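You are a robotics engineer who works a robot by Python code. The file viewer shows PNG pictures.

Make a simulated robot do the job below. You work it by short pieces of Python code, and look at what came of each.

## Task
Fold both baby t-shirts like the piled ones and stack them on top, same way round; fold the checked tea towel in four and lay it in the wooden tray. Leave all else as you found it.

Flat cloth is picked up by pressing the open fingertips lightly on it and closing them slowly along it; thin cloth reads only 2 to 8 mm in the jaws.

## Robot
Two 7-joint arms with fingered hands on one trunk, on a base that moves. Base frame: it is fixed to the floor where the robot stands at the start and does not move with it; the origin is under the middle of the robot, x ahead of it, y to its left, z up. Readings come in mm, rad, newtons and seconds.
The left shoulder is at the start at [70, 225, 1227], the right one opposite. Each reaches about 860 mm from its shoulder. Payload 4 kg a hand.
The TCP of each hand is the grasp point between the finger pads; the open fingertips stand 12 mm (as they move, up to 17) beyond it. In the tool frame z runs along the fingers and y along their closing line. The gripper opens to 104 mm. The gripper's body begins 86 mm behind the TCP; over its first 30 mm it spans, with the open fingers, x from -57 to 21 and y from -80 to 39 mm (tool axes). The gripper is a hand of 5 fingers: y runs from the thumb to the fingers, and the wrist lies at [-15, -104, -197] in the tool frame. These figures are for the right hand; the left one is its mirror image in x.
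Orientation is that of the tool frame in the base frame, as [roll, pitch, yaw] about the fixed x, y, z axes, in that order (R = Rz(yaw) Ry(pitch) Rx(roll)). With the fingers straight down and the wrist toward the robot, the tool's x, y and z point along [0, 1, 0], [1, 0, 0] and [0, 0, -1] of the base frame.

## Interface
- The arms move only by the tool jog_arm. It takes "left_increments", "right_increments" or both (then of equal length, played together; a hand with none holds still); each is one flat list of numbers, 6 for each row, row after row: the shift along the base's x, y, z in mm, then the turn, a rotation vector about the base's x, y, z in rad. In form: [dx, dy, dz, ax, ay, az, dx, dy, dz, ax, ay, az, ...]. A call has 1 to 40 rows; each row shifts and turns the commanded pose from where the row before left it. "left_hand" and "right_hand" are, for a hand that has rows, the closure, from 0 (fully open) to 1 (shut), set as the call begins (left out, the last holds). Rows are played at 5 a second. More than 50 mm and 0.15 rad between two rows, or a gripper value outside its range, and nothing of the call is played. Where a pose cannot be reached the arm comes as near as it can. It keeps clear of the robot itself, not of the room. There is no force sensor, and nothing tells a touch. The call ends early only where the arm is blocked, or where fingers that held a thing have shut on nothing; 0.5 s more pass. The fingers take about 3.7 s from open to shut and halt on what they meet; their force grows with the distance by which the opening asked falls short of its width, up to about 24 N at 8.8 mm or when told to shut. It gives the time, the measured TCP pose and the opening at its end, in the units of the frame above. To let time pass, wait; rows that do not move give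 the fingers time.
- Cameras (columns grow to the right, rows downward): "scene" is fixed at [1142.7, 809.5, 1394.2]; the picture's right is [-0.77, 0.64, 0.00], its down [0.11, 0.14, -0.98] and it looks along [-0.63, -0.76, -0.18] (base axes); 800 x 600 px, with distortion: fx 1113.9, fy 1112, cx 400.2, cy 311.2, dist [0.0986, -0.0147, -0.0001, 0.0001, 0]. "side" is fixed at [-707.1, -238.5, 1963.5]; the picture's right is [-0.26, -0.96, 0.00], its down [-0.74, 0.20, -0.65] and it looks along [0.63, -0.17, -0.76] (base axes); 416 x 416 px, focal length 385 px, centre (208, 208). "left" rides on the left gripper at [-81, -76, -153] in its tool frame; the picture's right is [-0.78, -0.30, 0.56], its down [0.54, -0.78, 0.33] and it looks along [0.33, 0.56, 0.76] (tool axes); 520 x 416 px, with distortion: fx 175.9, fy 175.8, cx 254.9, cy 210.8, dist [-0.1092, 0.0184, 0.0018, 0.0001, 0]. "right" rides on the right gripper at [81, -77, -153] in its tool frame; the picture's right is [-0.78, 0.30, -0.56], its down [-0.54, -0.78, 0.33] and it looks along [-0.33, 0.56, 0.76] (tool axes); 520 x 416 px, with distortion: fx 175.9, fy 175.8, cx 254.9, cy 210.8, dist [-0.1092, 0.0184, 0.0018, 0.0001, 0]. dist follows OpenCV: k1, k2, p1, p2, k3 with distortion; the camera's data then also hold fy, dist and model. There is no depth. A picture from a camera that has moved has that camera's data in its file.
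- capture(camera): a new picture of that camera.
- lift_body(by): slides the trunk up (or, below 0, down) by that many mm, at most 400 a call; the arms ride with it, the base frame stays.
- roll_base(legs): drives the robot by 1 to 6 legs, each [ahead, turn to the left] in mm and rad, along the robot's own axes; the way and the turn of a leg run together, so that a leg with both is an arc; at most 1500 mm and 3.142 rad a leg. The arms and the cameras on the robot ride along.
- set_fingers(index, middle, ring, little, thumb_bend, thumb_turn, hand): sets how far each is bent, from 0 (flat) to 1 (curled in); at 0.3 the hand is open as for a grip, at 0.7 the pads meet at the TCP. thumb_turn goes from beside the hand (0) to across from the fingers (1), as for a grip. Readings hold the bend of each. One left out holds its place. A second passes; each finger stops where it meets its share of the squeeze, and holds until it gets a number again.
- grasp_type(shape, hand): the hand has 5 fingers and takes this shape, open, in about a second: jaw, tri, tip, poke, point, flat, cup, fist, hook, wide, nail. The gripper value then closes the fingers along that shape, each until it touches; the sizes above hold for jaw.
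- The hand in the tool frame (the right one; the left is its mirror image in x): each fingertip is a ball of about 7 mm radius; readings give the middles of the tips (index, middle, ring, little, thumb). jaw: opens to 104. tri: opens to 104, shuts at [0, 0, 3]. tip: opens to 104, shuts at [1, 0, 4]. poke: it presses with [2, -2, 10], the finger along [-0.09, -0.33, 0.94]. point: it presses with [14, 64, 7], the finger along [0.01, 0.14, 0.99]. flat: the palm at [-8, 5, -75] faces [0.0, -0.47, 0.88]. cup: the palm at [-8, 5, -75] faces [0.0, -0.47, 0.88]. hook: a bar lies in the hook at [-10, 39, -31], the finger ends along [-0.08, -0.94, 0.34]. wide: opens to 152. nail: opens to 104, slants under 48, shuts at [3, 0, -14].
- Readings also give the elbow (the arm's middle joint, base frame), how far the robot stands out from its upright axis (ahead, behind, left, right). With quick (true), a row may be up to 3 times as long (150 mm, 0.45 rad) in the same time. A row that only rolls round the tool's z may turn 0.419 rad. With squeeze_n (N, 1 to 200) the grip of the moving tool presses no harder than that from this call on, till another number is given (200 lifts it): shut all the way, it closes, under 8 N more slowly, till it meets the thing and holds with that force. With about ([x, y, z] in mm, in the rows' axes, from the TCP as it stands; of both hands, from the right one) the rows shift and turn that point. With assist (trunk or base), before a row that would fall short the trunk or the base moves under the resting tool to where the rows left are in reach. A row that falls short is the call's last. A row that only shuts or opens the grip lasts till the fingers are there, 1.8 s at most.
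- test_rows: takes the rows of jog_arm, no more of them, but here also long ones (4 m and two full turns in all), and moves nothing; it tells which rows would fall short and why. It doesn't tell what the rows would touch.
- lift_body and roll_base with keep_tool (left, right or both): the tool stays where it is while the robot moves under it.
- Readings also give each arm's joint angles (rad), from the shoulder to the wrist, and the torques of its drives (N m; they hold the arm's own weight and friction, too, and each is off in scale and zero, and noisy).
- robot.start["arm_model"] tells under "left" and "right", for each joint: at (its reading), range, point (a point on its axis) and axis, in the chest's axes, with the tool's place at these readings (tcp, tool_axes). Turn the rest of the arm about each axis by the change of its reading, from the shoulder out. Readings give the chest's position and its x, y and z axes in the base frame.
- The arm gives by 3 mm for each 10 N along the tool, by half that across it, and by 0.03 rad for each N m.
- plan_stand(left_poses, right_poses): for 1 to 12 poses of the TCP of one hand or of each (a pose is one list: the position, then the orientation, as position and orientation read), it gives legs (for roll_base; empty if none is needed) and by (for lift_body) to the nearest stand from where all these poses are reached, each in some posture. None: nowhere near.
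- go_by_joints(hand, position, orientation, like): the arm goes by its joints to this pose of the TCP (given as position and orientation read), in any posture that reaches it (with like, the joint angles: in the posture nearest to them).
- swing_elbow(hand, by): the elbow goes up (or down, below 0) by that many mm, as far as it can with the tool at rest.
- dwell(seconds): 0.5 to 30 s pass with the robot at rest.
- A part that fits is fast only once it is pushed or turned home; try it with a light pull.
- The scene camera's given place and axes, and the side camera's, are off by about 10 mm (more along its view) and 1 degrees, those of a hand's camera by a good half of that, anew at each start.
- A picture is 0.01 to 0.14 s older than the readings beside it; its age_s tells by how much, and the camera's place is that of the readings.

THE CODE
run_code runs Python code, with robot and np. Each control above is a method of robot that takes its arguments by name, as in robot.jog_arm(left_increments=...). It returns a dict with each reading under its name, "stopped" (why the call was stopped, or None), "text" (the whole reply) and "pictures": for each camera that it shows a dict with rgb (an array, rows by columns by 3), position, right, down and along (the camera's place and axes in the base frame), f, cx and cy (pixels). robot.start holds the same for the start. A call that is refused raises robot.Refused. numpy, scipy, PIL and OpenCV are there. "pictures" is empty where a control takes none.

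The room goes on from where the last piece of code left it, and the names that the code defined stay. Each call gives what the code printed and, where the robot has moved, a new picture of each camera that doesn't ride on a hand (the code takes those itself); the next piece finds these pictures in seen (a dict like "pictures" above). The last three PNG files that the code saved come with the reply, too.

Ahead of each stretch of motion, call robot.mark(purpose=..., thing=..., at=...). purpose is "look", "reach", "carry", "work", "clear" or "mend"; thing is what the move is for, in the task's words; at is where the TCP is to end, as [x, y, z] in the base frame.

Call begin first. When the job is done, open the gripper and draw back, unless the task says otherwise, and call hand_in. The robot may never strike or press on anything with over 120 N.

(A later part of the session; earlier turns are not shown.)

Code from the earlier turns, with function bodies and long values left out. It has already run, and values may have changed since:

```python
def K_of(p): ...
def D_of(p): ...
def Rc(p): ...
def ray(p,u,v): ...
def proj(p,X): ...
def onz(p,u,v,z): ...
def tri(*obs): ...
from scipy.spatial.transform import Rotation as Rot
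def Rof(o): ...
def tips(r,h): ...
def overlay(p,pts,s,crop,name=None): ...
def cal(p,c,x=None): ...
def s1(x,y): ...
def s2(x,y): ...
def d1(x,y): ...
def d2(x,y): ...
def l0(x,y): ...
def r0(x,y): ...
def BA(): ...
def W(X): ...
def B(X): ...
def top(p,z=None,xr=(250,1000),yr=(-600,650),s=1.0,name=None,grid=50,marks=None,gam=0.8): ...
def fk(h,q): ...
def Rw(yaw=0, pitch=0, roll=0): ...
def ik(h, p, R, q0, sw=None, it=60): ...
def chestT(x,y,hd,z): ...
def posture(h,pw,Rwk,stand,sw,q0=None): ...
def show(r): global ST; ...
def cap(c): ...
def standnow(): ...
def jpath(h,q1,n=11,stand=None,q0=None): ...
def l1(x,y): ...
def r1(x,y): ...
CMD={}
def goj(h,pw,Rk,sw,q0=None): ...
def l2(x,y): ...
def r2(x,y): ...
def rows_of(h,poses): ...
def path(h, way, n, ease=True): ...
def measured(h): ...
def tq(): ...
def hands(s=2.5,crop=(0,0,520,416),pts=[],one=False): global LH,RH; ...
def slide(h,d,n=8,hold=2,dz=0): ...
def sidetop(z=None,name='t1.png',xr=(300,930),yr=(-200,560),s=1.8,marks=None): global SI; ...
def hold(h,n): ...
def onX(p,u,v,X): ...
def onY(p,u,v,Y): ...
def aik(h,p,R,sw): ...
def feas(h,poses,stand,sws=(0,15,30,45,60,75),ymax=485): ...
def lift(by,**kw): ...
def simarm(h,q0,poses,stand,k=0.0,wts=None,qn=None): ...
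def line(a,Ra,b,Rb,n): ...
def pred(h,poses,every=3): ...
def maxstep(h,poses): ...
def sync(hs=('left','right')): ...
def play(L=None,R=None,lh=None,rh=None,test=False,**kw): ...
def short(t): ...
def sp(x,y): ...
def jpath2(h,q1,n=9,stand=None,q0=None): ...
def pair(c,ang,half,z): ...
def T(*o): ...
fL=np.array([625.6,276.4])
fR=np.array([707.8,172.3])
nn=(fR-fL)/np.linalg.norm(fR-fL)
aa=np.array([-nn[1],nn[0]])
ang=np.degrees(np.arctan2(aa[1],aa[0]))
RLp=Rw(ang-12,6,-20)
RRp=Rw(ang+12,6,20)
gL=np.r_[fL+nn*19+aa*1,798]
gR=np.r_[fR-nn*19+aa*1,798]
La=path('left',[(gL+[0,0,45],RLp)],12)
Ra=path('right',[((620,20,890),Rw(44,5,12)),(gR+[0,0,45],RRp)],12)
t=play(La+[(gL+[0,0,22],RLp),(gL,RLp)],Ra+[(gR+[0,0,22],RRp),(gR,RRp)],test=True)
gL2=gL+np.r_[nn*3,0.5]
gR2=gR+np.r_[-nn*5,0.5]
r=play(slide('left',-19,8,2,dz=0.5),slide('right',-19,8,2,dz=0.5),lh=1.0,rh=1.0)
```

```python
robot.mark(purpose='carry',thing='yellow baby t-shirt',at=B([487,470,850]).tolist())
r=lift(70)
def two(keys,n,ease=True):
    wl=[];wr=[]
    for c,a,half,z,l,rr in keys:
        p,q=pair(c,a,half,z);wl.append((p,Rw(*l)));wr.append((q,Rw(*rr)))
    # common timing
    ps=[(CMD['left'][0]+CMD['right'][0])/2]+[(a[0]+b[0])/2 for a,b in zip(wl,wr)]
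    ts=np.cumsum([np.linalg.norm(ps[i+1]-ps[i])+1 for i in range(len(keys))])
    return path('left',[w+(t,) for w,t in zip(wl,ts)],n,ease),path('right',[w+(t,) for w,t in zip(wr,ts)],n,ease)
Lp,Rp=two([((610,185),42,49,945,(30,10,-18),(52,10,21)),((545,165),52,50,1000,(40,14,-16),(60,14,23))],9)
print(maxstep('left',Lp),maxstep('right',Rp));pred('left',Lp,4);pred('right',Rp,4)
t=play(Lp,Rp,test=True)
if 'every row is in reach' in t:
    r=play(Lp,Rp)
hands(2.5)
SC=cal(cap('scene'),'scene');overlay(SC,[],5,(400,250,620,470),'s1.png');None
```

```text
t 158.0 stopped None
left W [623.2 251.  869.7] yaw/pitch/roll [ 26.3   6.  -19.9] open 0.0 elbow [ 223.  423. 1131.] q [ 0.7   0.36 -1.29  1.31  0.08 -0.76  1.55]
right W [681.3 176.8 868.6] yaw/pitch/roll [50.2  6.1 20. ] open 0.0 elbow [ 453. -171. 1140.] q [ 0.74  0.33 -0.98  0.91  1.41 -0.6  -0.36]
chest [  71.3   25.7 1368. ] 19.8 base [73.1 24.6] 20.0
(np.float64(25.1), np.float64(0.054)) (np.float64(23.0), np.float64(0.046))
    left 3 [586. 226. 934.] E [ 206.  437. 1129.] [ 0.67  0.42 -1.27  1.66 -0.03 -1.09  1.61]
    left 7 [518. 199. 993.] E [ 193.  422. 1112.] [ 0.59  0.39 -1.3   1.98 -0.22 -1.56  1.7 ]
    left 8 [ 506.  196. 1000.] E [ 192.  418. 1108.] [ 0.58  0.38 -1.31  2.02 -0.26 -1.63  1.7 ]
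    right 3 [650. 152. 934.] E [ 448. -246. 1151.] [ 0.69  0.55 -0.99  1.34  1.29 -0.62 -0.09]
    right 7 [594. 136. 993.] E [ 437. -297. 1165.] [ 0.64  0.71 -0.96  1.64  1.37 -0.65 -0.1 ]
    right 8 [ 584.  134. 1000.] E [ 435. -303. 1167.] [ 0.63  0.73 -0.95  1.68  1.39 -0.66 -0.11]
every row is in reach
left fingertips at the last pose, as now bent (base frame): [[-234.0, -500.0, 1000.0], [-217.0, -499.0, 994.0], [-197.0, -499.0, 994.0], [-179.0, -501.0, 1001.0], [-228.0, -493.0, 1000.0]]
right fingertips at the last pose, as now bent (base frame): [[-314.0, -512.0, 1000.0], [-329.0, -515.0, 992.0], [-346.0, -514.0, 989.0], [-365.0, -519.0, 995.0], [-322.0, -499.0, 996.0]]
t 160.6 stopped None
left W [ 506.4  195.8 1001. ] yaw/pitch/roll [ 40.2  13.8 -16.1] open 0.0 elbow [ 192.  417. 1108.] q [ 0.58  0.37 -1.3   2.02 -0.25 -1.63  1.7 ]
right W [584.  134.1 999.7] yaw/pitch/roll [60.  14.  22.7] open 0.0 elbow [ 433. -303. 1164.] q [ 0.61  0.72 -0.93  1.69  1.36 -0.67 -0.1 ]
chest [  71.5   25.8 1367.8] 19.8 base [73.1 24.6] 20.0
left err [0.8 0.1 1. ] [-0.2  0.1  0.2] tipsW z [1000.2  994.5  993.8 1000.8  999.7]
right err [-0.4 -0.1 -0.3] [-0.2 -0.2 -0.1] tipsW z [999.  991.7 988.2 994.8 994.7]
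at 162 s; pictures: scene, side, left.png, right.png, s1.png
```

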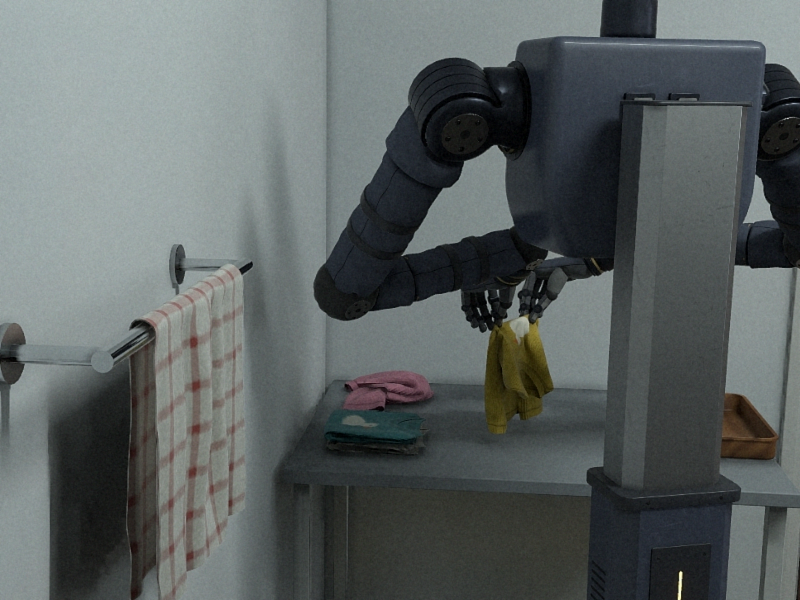

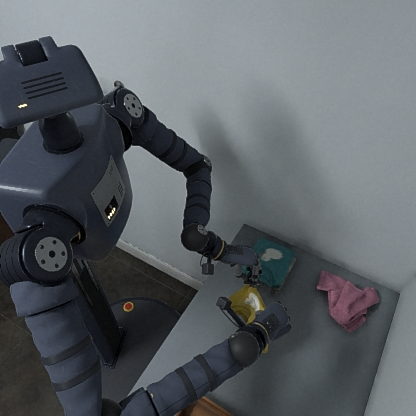

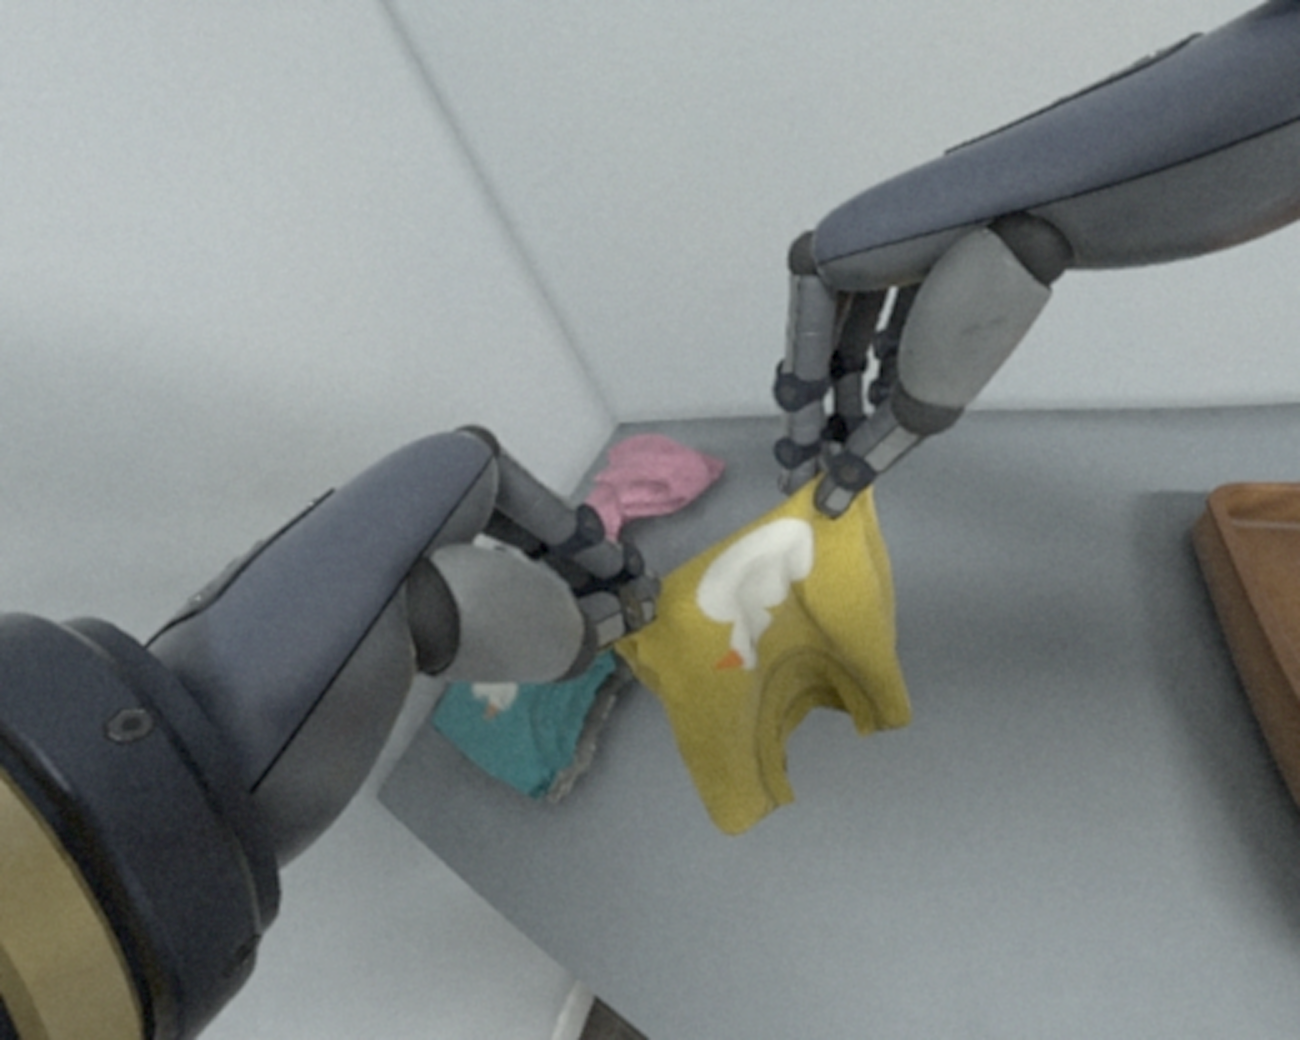

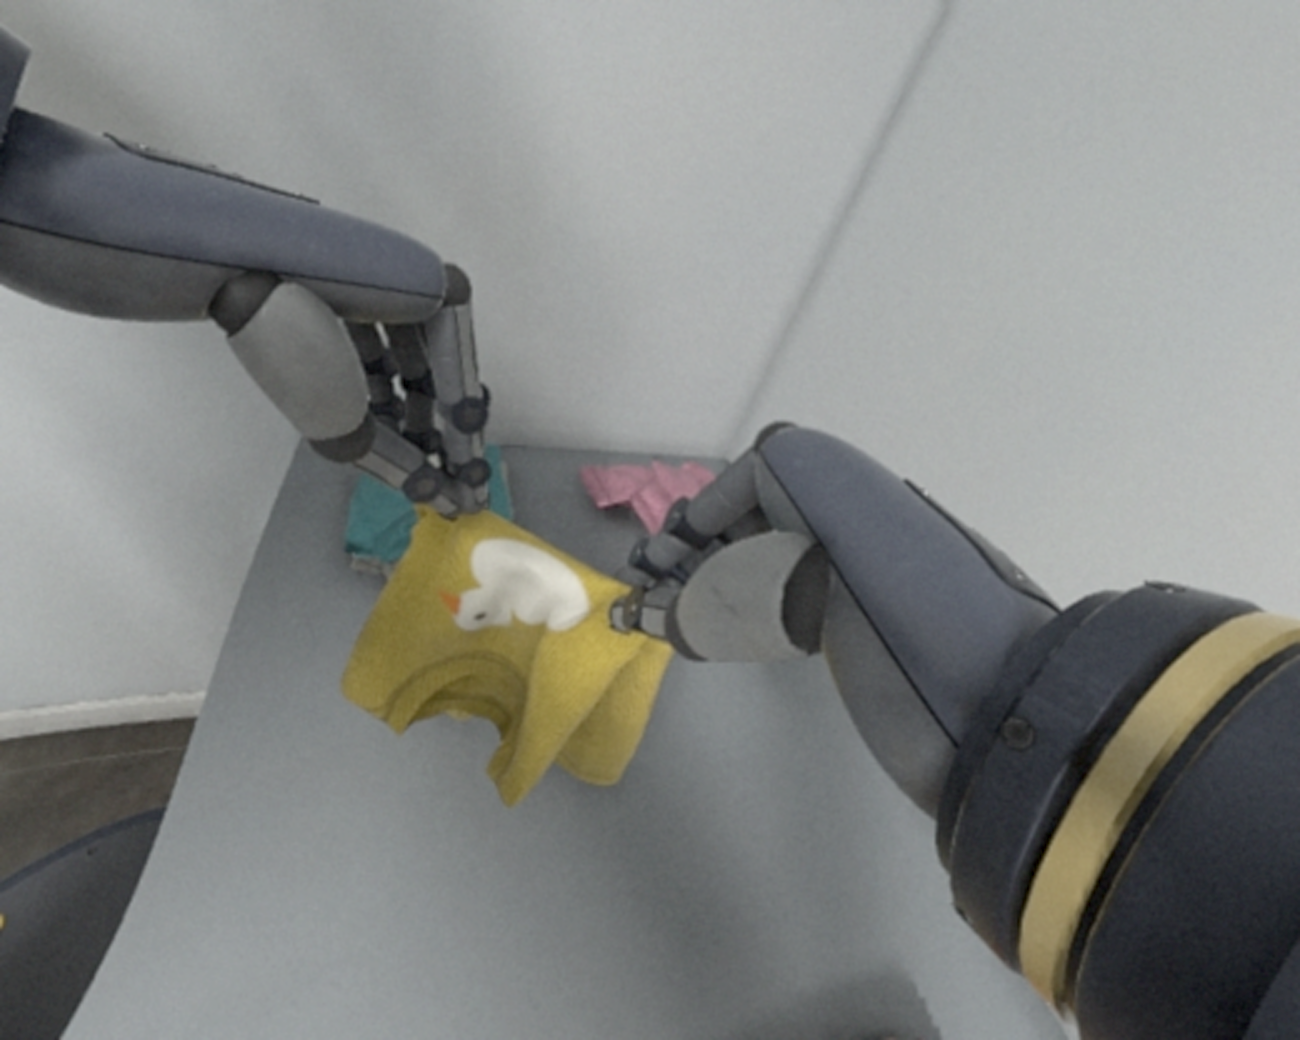

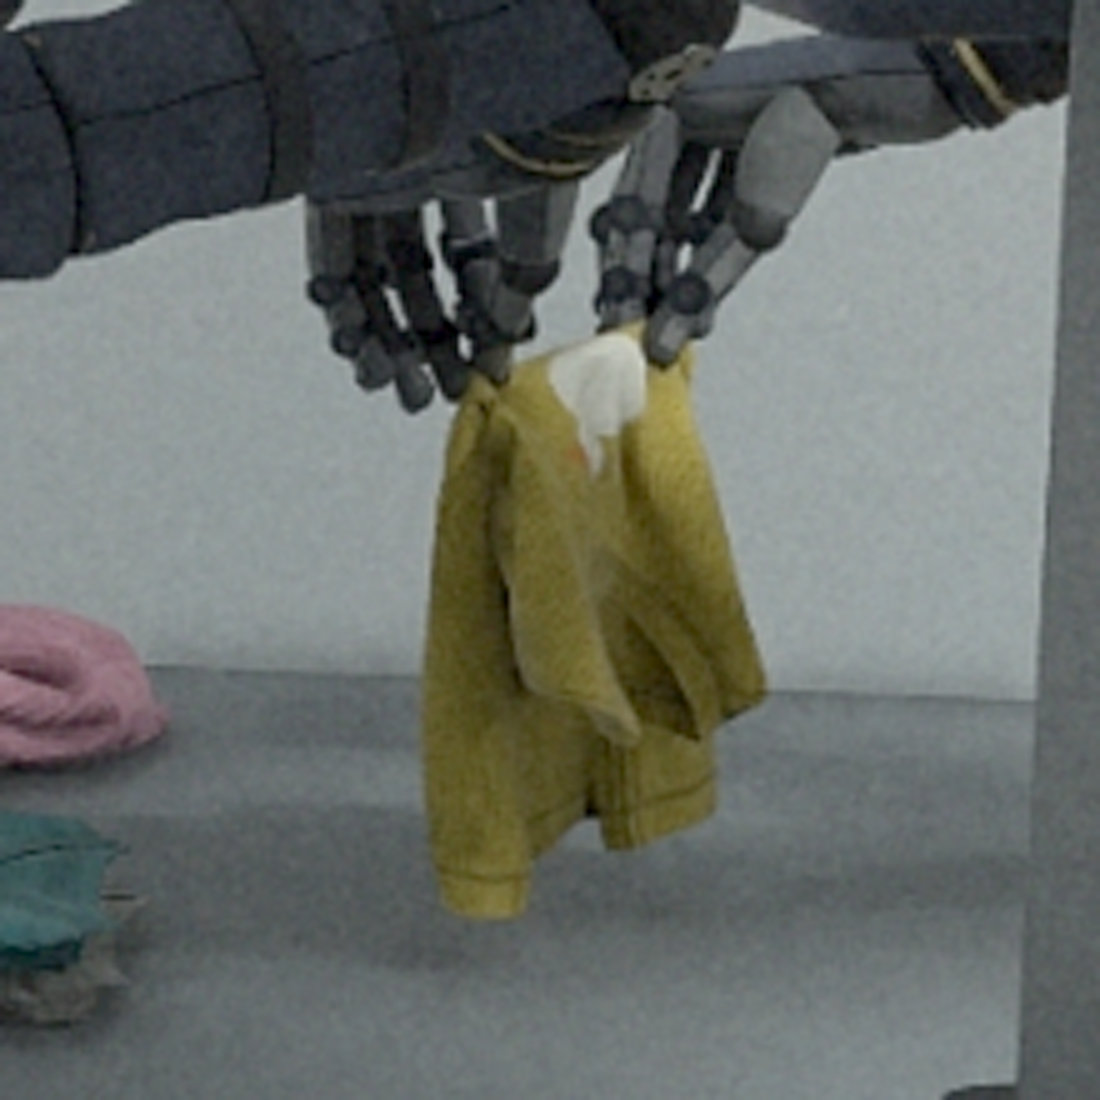

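```python
save=dict(CMD)
Lp,Rp=two([((505,150),66,50,1028,(49,20,-13),(62,20,26))],6)
oL=simarm('left',ST['left_joint angles'],Lp,standnow());oR=simarm('right',ST['right_joint angles'],Rp,standnow())
print(oL[-1][0].round(2),oL[-1][1].round(),oR[-1][0].round(2),oR[-1][1].round())
s0=standnow();dth=15;ah=70;mid=np.radians(s0[2]+dth/2);s1=(s0[0]+ah*np.cos(mid),s0[1]+ah*np.sin(mid),s0[2]+dth,s0[3])
Rd=Rot.from_euler('z',dth,degrees=True).as_matrix()
for h,P in(('left',Lp),('right',Rp)):
    CMD[h]=(Rd@(P[-1][0]-[s0[0],s0[1],0])+[s1[0],s1[1],0],Rd@P[-1][1]);print(h,CMD[h][0].round())
L2,R2=two([((489,315),90,50,1015,(70,20,-10),(78,20,28)),((487,385),90,50,965,(72,20,-10),(78,20,28)),((487,445),90,50,900,(72,18,-10),(78,18,28)),((487,480),90,50,848,(72,18,-10),(78,18,28))],18)
for h,o,P in(('left',oL,L2),('right',oR,R2)):
    oo=simarm(h,o[-1][0],P,s1)
    for i in range(0,18,3): print(h,P[i+2][0].round(),oo[i+2][1].round(),oo[i+2][0].round(2))
for a,b in list(zip(L2,R2))[::4]+[(Lp[-1],Rp[-1])]: print(np.linalg.norm(a[0]+a[1]@[-87,-86,-166]-b[0]-b[1]@[87,-86,-166]).round())
CMD.update(save)
print(play(Lp,Rp,test=True)[:0])
```

```text
[ 0.54  0.22 -1.42  2.07 -0.49 -2.01  1.71] [ 205.  368. 1090.] [ 0.53  0.79 -0.88  1.81  1.5  -0.6  -0.21] [ 416. -328. 1166.]
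left [ 471.  298. 1028.]
right [ 570.  282. 1028.]
left [ 441.  311. 1018.] [ 160.  422. 1085.] [ 0.51  0.24 -1.43  2.09 -0.53 -2.1   1.73]
left [438. 345. 994.] [ 139.  439. 1087.] [ 0.48  0.32 -1.39  2.05 -0.5  -2.03  1.78]
left [437. 393. 957.] [ 110.  463. 1095.] [ 0.47  0.43 -1.35  1.98 -0.45 -1.86  1.86]
left [437. 432. 916.] [  91.  477. 1102.] [ 0.45  0.5  -1.32  1.87 -0.41 -1.68  1.93]
left [437. 462. 876.] [  84.  481. 1104.] [ 0.44  0.53 -1.32  1.74 -0.4  -1.54  1.99]
left [437. 480. 848.] [  83.  480. 1104.] [ 0.44  0.53 -1.32  1.63 -0.41 -1.44  2.04]
right [ 541.  308. 1018.] [ 554. -171. 1151.] [ 0.54  0.71 -0.93  1.8   1.43 -0.59 -0.15]
right [538. 348. 994.] [ 550. -130. 1134.] [ 0.57  0.58 -0.96  1.65  1.42 -0.58 -0.2 ]
right [537. 393. 957.] [ 538.  -80. 1120.] [ 0.6   0.42 -0.99  1.43  1.46 -0.56 -0.34]
right [537. 432. 916.] [ 520.  -27. 1112.] [ 0.63  0.25 -0.99  1.15  1.55 -0.56 -0.53]
right [537. 462. 876.] [ 496.   24. 1111.] [ 0.64  0.08 -0.92  0.84  1.67 -0.58 -0.81]
right [537. 480. 848.] [ 476.   72. 1124.] [ 0.69 -0.08 -0.81  0.51  1.79 -0.63 -1.11]
78.0
67.0
62.0
62.0
62.0
81.0
every row is in reach
left fingertips at the last pose, as now bent (base frame): [[-218.0, -451.0, 1028.0], [-200.0, -448.0, 1023.0], [-181.0, -444.0, 1023.0], [-164.0, -442.0, 1032.0], [-213.0, -443.0, 1028.0]]
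right fingertips at the last pose, as now bent (base frame): [[-293.0, -484.0, 1029.0], [-307.0, -490.0, 1021.0], [-324.0, -489.0, 1017.0], [-343.0, -495.0, 1022.0], [-301.0, -472.0, 1023.0]]
at 163 s; pictures: scene, side
```

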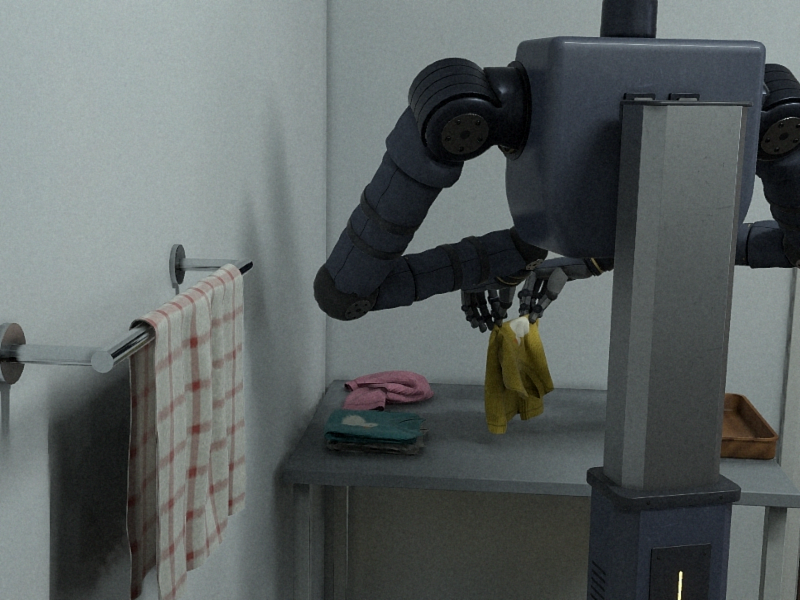

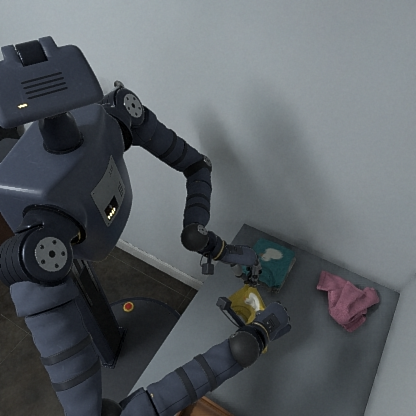

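```python
q0=np.array(ST['left_joint angles'])
for st in [(135,57,35,1370),(135,57,35,1420),(118,48,35,1420)]:
  for ypr in [(70,20,-10),(60,15,-16),(60,28,-16),(55,15,-18),(62,10,-20)]:
    s=''
    for sw in (15,25,35):
        q,e,E,_,_=posture('left',(439,315,1018),Rw(*ypr),st,sw,q0);s+=f' | sw{sw} e{e:.0f} q2 {q[1]:.2f} q6 {q[5]:.2f} Ey {E[1]:.0f}'
    print(st,ypr,s)
for sw in (15,25,35,45): print(sw,posture('left',*CMD['left'],standnow(),sw,q0)[2].round())
```

```text
(135, 57, 35, 1370) (70, 20, -10)  | sw15 e0 q2 -0.21 q6 -1.35 Ey 167 | sw25 e0 q2 -0.11 q6 -1.49 Ey 211 | sw35 e0 q2 -0.01 q6 -1.63 Ey 255
(135, 57, 35, 1370) (60, 15, -16)  | sw15 e0 q2 -0.11 q6 -1.23 Ey 191 | sw25 e0 q2 0.01 q6 -1.35 Ey 238 | sw35 e0 q2 0.11 q6 -1.46 Ey 285
(135, 57, 35, 1370) (60, 28, -16)  | sw15 e0 q2 -0.13 q6 -0.93 Ey 160 | sw25 e0 q2 -0.02 q6 -1.08 Ey 205 | sw35 e0 q2 0.09 q6 -1.22 Ey 251
(135, 57, 35, 1370) (55, 15, -18)  | sw15 e0 q2 -0.07 q6 -1.15 Ey 199 | sw25 e0 q2 0.05 q6 -1.26 Ey 247 | sw35 e0 q2 0.16 q6 -1.36 Ey 295
(135, 57, 35, 1370) (62, 10, -20)  | sw15 e0 q2 -0.09 q6 -1.29 Ey 203 | sw25 e0 q2 0.03 q6 -1.40 Ey 251 | sw35 e0 q2 0.14 q6 -1.50 Ey 299
(135, 57, 35, 1420) (70, 20, -10)  | sw15 e0 q2 -0.21 q6 -1.22 Ey 162 | sw25 e0 q2 -0.10 q6 -1.36 Ey 204 | sw35 e0 q2 -0.00 q6 -1.49 Ey 246
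(135, 57, 35, 1420) (60, 15, -16)  | sw15 e0 q2 -0.10 q6 -1.06 Ey 183 | sw25 e0 q2 0.01 q6 -1.18 Ey 228 | sw35 e0 q2 0.12 q6 -1.30 Ey 274
(135, 57, 35, 1420) (60, 28, -16)  | sw15 e0 q2 -0.13 q6 -0.82 Ey 159 | sw25 e0 q2 -0.01 q6 -0.96 Ey 202 | sw35 e0 q2 0.09 q6 -1.10 Ey 246
(135, 57, 35, 1420) (55, 15, -18)  | sw15 e0 q2 -0.07 q6 -0.98 Ey 191 | sw25 e0 q2 0.06 q6 -1.08 Ey 237 | sw35 e0 q2 0.17 q6 -1.19 Ey 284
(135, 57, 35, 1420) (62, 10, -20)  | sw15 e0 q2 -0.08 q6 -1.11 Ey 194 | sw25 e0 q2 0.04 q6 -1.22 Ey 240 | sw35 e0 q2 0.15 q6 -1.32 Ey 287
(118, 48, 35, 1420) (70, 20, -10)  | sw15 e0 q2 -0.21 q6 -1.24 Ey 164 | sw25 e0 q2 -0.10 q6 -1.37 Ey 206 | sw35 e0 q2 -0.01 q6 -1.50 Ey 248
(118, 48, 35, 1420) (60, 15, -16)  | sw15 e0 q2 -0.11 q6 -1.09 Ey 185 | sw25 e0 q2 0.01 q6 -1.20 Ey 230 | sw35 e0 q2 0.11 q6 -1.31 Ey 276
(118, 48, 35, 1420) (60, 28, -16)  | sw15 e0 q2 -0.13 q6 -0.84 Ey 160 | sw25 e0 q2 -0.02 q6 -0.98 Ey 203 | sw35 e0 q2 0.08 q6 -1.12 Ey 247
(118, 48, 35, 1420) (55, 15, -18)  | sw15 e0 q2 -0.07 q6 -1.00 Ey 193 | sw25 e0 q2 0.05 q6 -1.10 Ey 239 | sw35 e0 q2 0.16 q6 -1.20 Ey 285
(118, 48, 35, 1420) (62, 10, -20)  | sw15 e0 q2 -0.09 q6 -1.13 Ey 196 | sw25 e0 q2 0.03 q6 -1.24 Ey 242 | sw35 e0 q2 0.14 q6 -1.33 Ey 288
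15 [  65.  208. 1042.]
25 [  78.  251. 1038.]
35 [  96.  293. 1041.]
45 [ 117.  332. 1050.]
at 163 s; pictures: none, as the robot has not moved
```

```python
r=robot.swing_elbow(hand='left',by=-52);show(r)
Lp,Rp=two([((508,152),64,50,1028,(46,20,-16),(62,20,26))],5)
pred('left',Lp,5)
r=play(Lp,Rp)
hands(2.5,one=False)
```

```text
t 164.4 stopped None
left W [ 506.   195.3 1001.3] yaw/pitch/roll [ 40.1  13.7 -16. ] open 0.0 elbow [ 131.  351. 1058.] q [ 0.27  0.23 -0.98  2.02 -0.45 -1.51  1.37]
right W [ 583.8  133.7 1000. ] yaw/pitch/roll [60.  14.  22.7] open 0.0 elbow [ 433. -303. 1164.] q [ 0.61  0.72 -0.93  1.69  1.37 -0.67 -0.1 ]
chest [  70.8   25.  1367.8] 19.8 base [73.1 24.6] 19.9
    left 4 [ 463.  174. 1028.] E [ 115.  324. 1048.] [ 0.2   0.18 -1.11  2.11 -0.74 -1.69  1.42]
t 166.1 stopped None
left W [ 463.6  174.1 1028.7] yaw/pitch/roll [ 46.1  20.  -16.2] open 0.0 elbow [ 113.  322. 1047.] q [ 0.19  0.17 -1.1   2.11 -0.74 -1.68  1.41]
right W [ 552.3  129.7 1028.2] yaw/pitch/roll [61.9 20.2 26. ] open 0.0 elbow [ 416. -327. 1165.] q [ 0.53  0.79 -0.88  1.81  1.5  -0.6  -0.22]
chest [  71.3   25.9 1367.8] 19.8 base [73.1 24.6] 20.0
left err [0.5 0.2 0.7] [-0.1 -0.1  0. ] tipsW z [1028.6 1022.5 1021.7 1028.8 1027.3]
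right err [-0.7 -0.4  0.2] [ 0.2 -0.1 -0.1] tipsW z [1027.7 1020.7 1015.8 1021.3 1023.3]
at 166 s; pictures: scene, side, left.png, right.png
```

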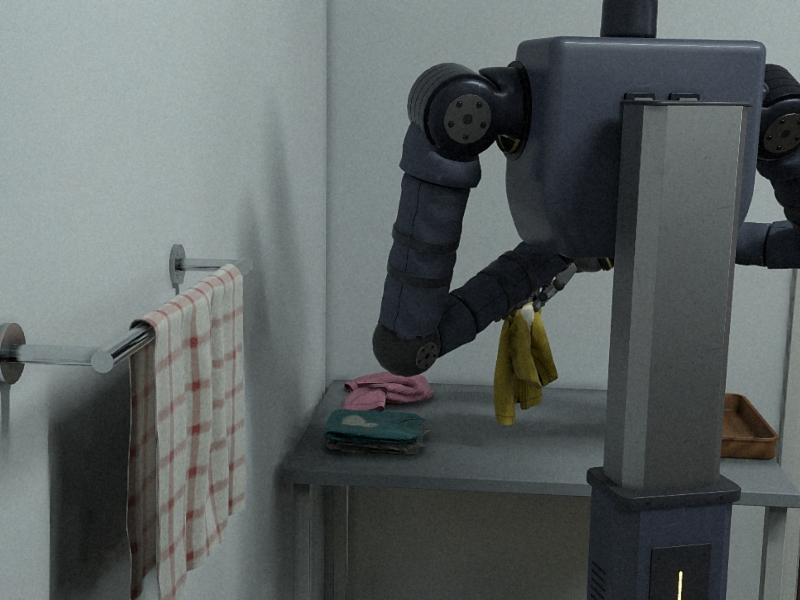

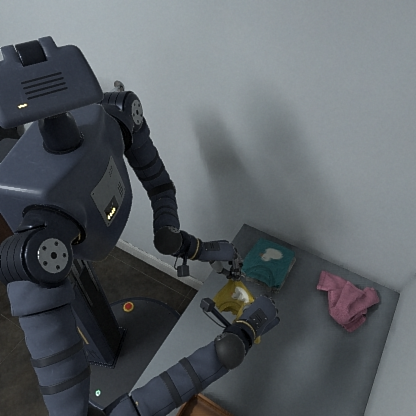

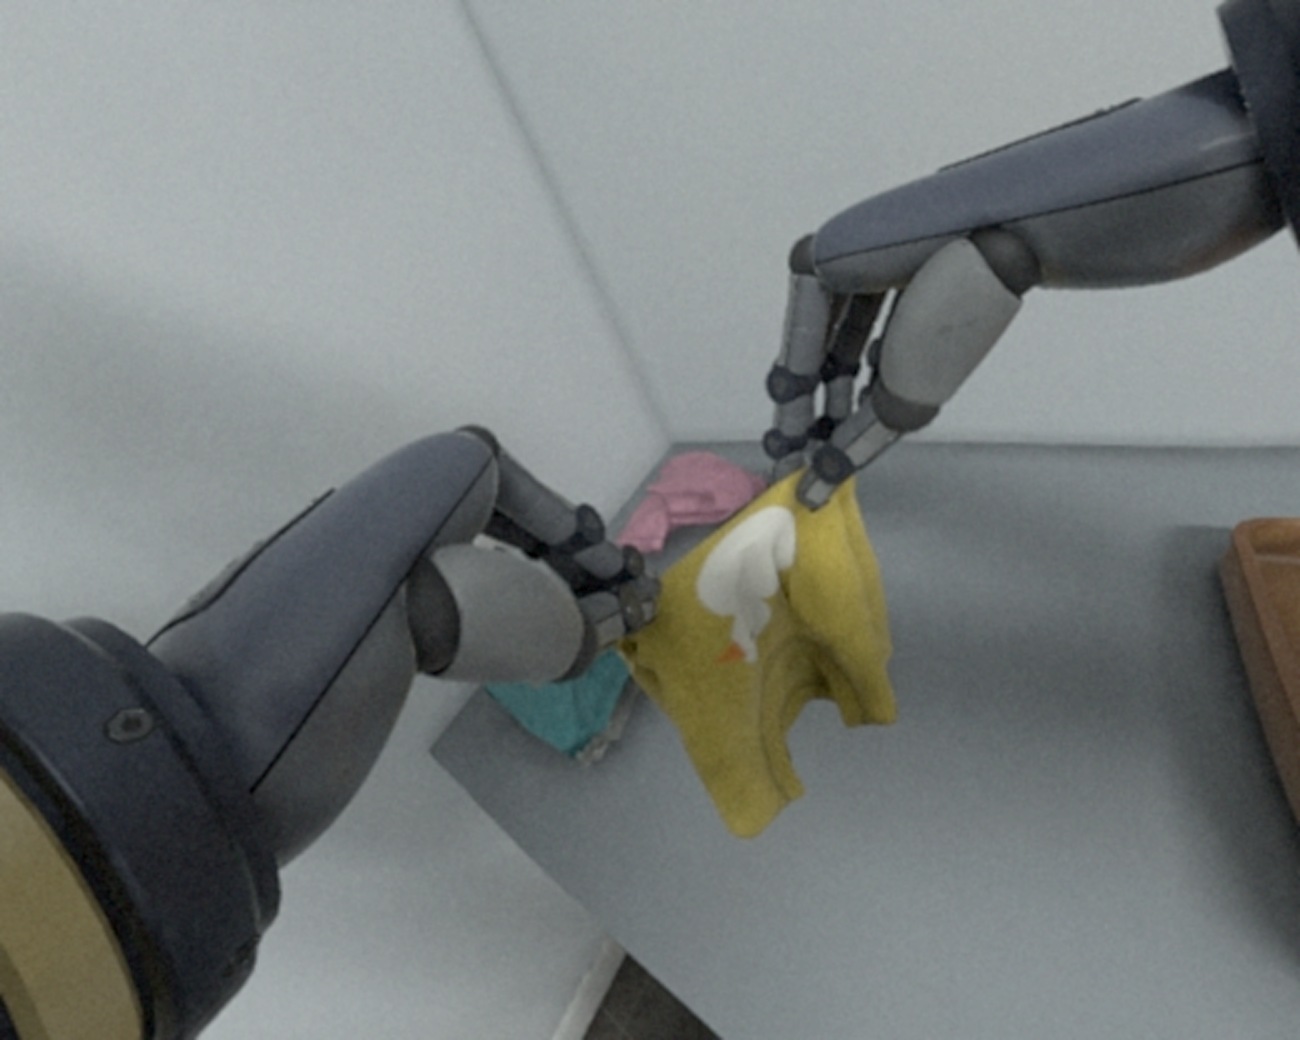

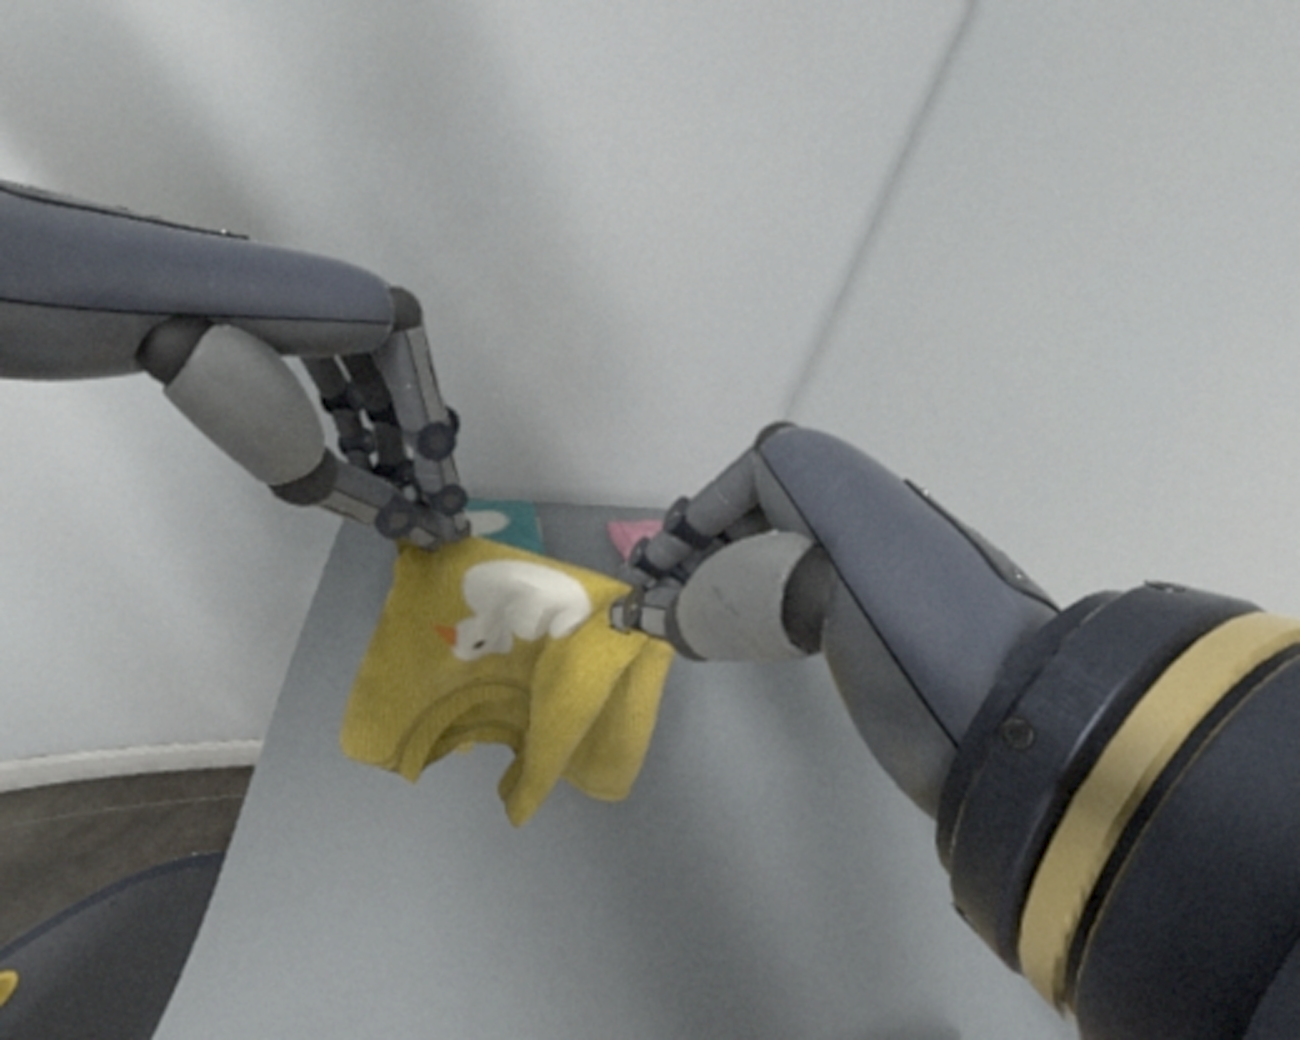

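```python
r=robot.roll_base(legs=[[72,0.262]]);show(r);sync()
SC=cal(cap('scene'),'scene');overlay(SC,[],6,(310,280,520,470),'s1.png')
hands(2.5)
```

```text
t 170.2 stopped None
left W [ 475.7  304.  1028.2] yaw/pitch/roll [ 61.1  19.9 -16.1] open 0.0 elbow [  99.  356. 1047.] q [ 0.19  0.18 -1.1   2.11 -0.74 -1.68  1.41]
right W [ 573.3  284.1 1028.1] yaw/pitch/roll [76.8 20.2 26.1] open 0.0 elbow [ 558. -194. 1165.] q [ 0.53  0.79 -0.88  1.81  1.51 -0.6  -0.22]
chest [ 135.3   59.4 1367.9] 34.8 base [136.   54.5] 34.8
at 171 s; pictures: scene, side, s1.png, left.png, right.png
```

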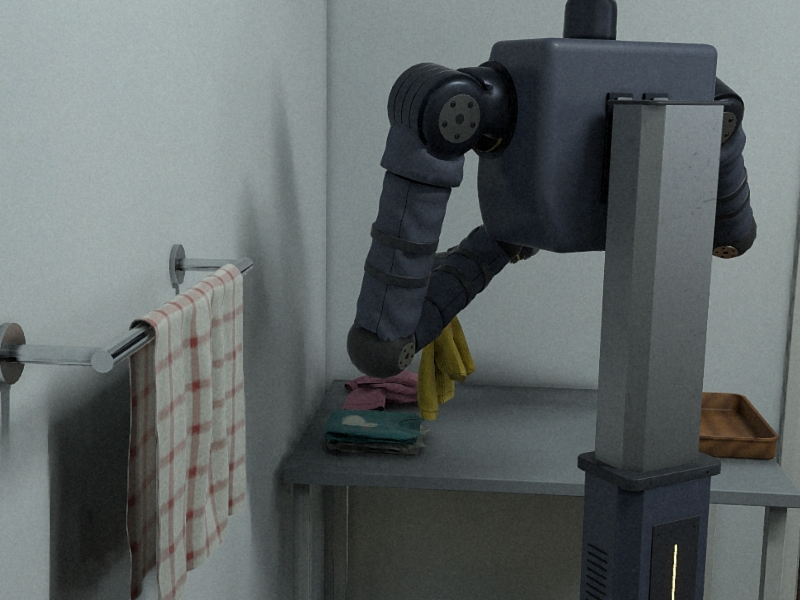

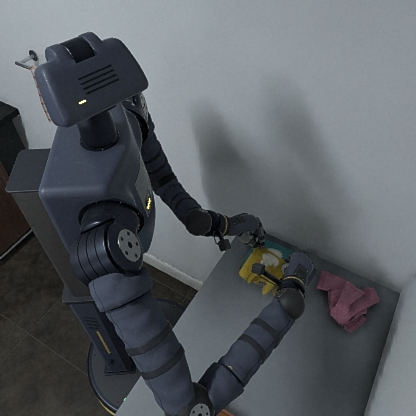

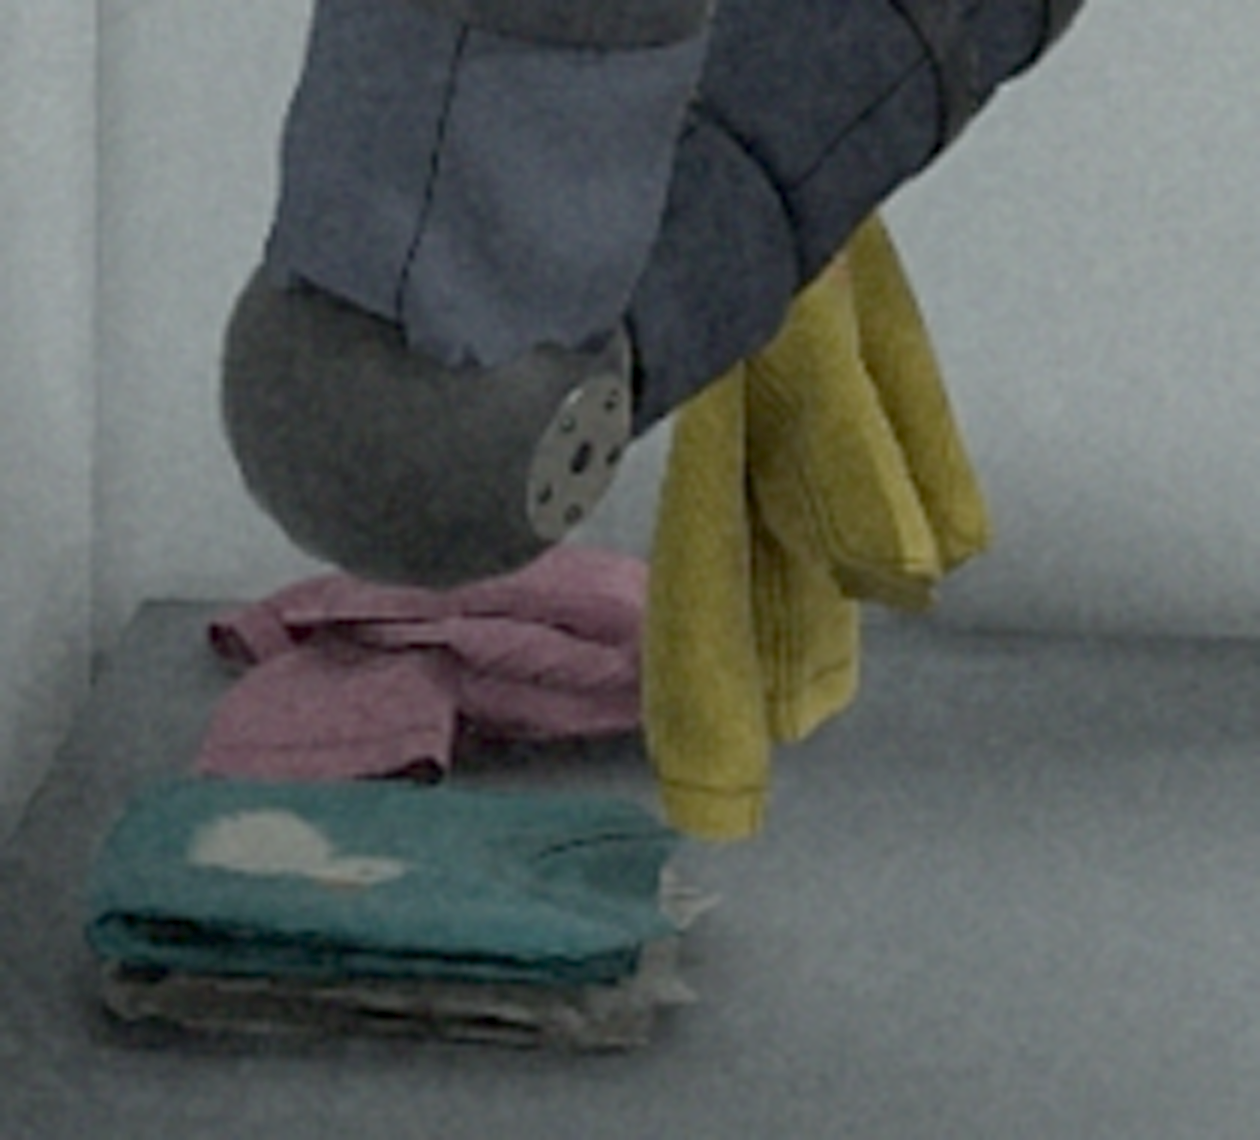

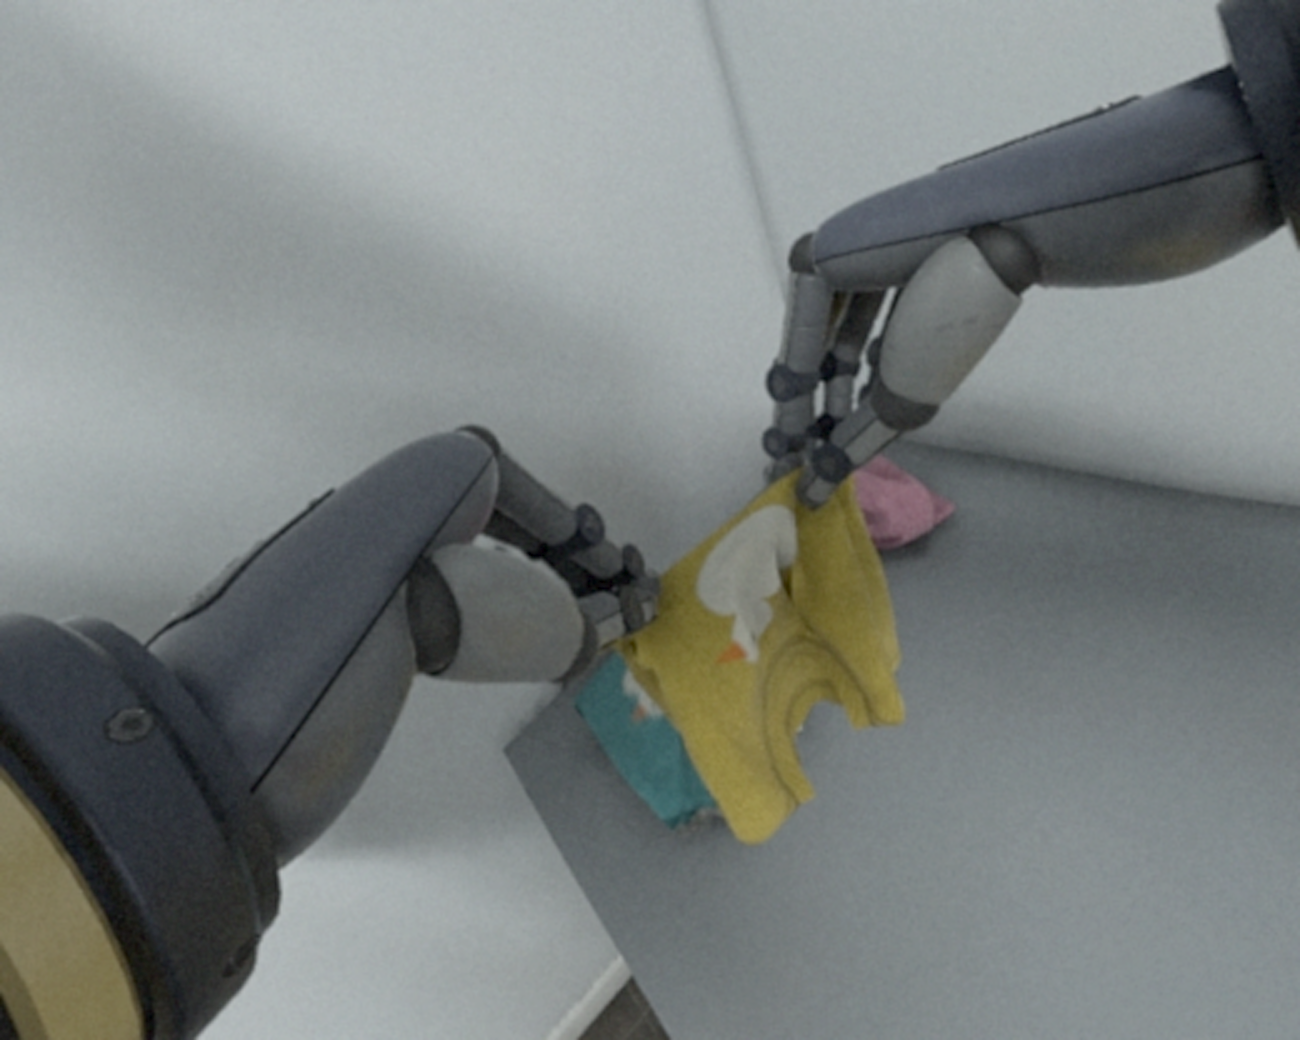

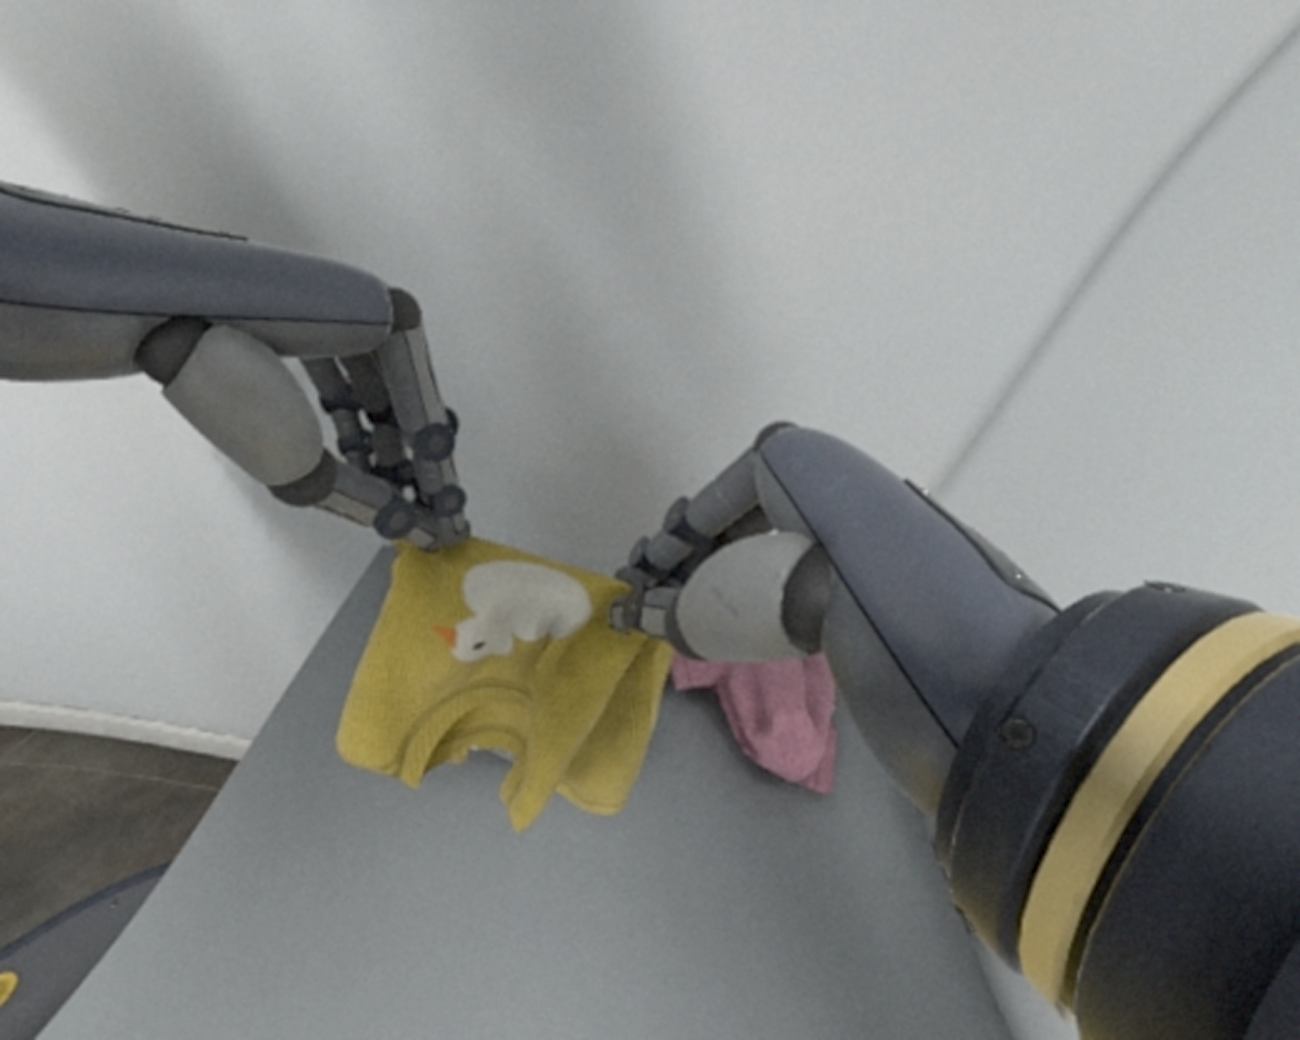

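```python
Lp,Rp=two([((492,316,),89,50,1014,(64,20,-16),(80,20,27)),((487,345),90,50,994,(66,20,-16),(80,20,27)),((487,386),90,50,954,(68,20,-16),(82,20,27))],10)
print(maxstep('left',Lp),maxstep('right',Rp));pred('left',Lp,4);pred('right',Rp,10)
for a,b in list(zip(Lp,Rp))[::3]: print(np.linalg.norm(a[0]+a[1]@[-87,-86,-166]-b[0]-b[1]@[87,-86,-166]).round())
t=play(Lp,Rp,test=True)
if 'every row is in reach' in t:
    r=play(Lp,Rp)
SC=cal(cap('scene'),'scene');overlay(SC,[],6,(310,280,520,470),'s1.png')
hands(2.5)
```

```text
(np.float64(17.3), np.float64(0.018)) (np.float64(17.3), np.float64(0.021))
    left 3 [ 440.  322. 1010.] E [  62.  367. 1048.] [ 0.11  0.26 -1.1   2.16 -0.79 -1.68  1.49]
    left 7 [437. 372. 969.] E [  40.  392. 1056.] [ 0.1   0.37 -1.03  2.07 -0.73 -1.56  1.6 ]
    left 9 [437. 386. 954.] E [  35.  397. 1059.] [ 0.1   0.39 -1.01  2.03 -0.72 -1.52  1.64]
    right 9 [537. 386. 954.] E [ 540.  -80. 1120.] [ 0.6   0.42 -0.98  1.41  1.54 -0.61 -0.46]
98.0
101.0
97.0
97.0
every row is in reach
left fingertips at the last pose, as now bent (base frame): [[-48.0, -590.0, 955.0], [-33.0, -581.0, 948.0], [-15.0, -572.0, 947.0], [1.0, -565.0, 955.0], [-46.0, -581.0, 954.0]]
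right fingertips at the last pose, as now bent (base frame): [[-102.0, -653.0, 955.0], [-113.0, -663.0, 947.0], [-129.0, -668.0, 942.0], [-145.0, -680.0, 947.0], [-113.0, -645.0, 950.0]]
t 176.0 stopped None
left W [435.8 385.7 954.2] yaw/pitch/roll [ 68.   20.1 -16. ] open 0.0 elbow [  33.  394. 1058.] q [ 0.09  0.39 -1.    2.03 -0.72 -1.51  1.64]
right W [535.6 385.1 954.5] yaw/pitch/roll [82.  20.  26.7] open 0.0 elbow [ 537.  -82. 1119.] q [ 0.59  0.42 -0.97  1.42  1.52 -0.61 -0.45]
chest [ 134.1   58.3 1367.8] 34.8 base [136.   54.5] 34.8
left err [-1.2 -0.3  0.2] [ 0.1 -0.  -0. ] tipsW z [954.1 948.  947.3 954.4 952.8]
right err [-1.4 -0.9  0.5] [-0.1 -0.3 -0.1] tipsW z [954.  946.9 941.8 947.1 949.6]
at 177 s; pictures: scene, side, s1.png, left.png, right.png
```

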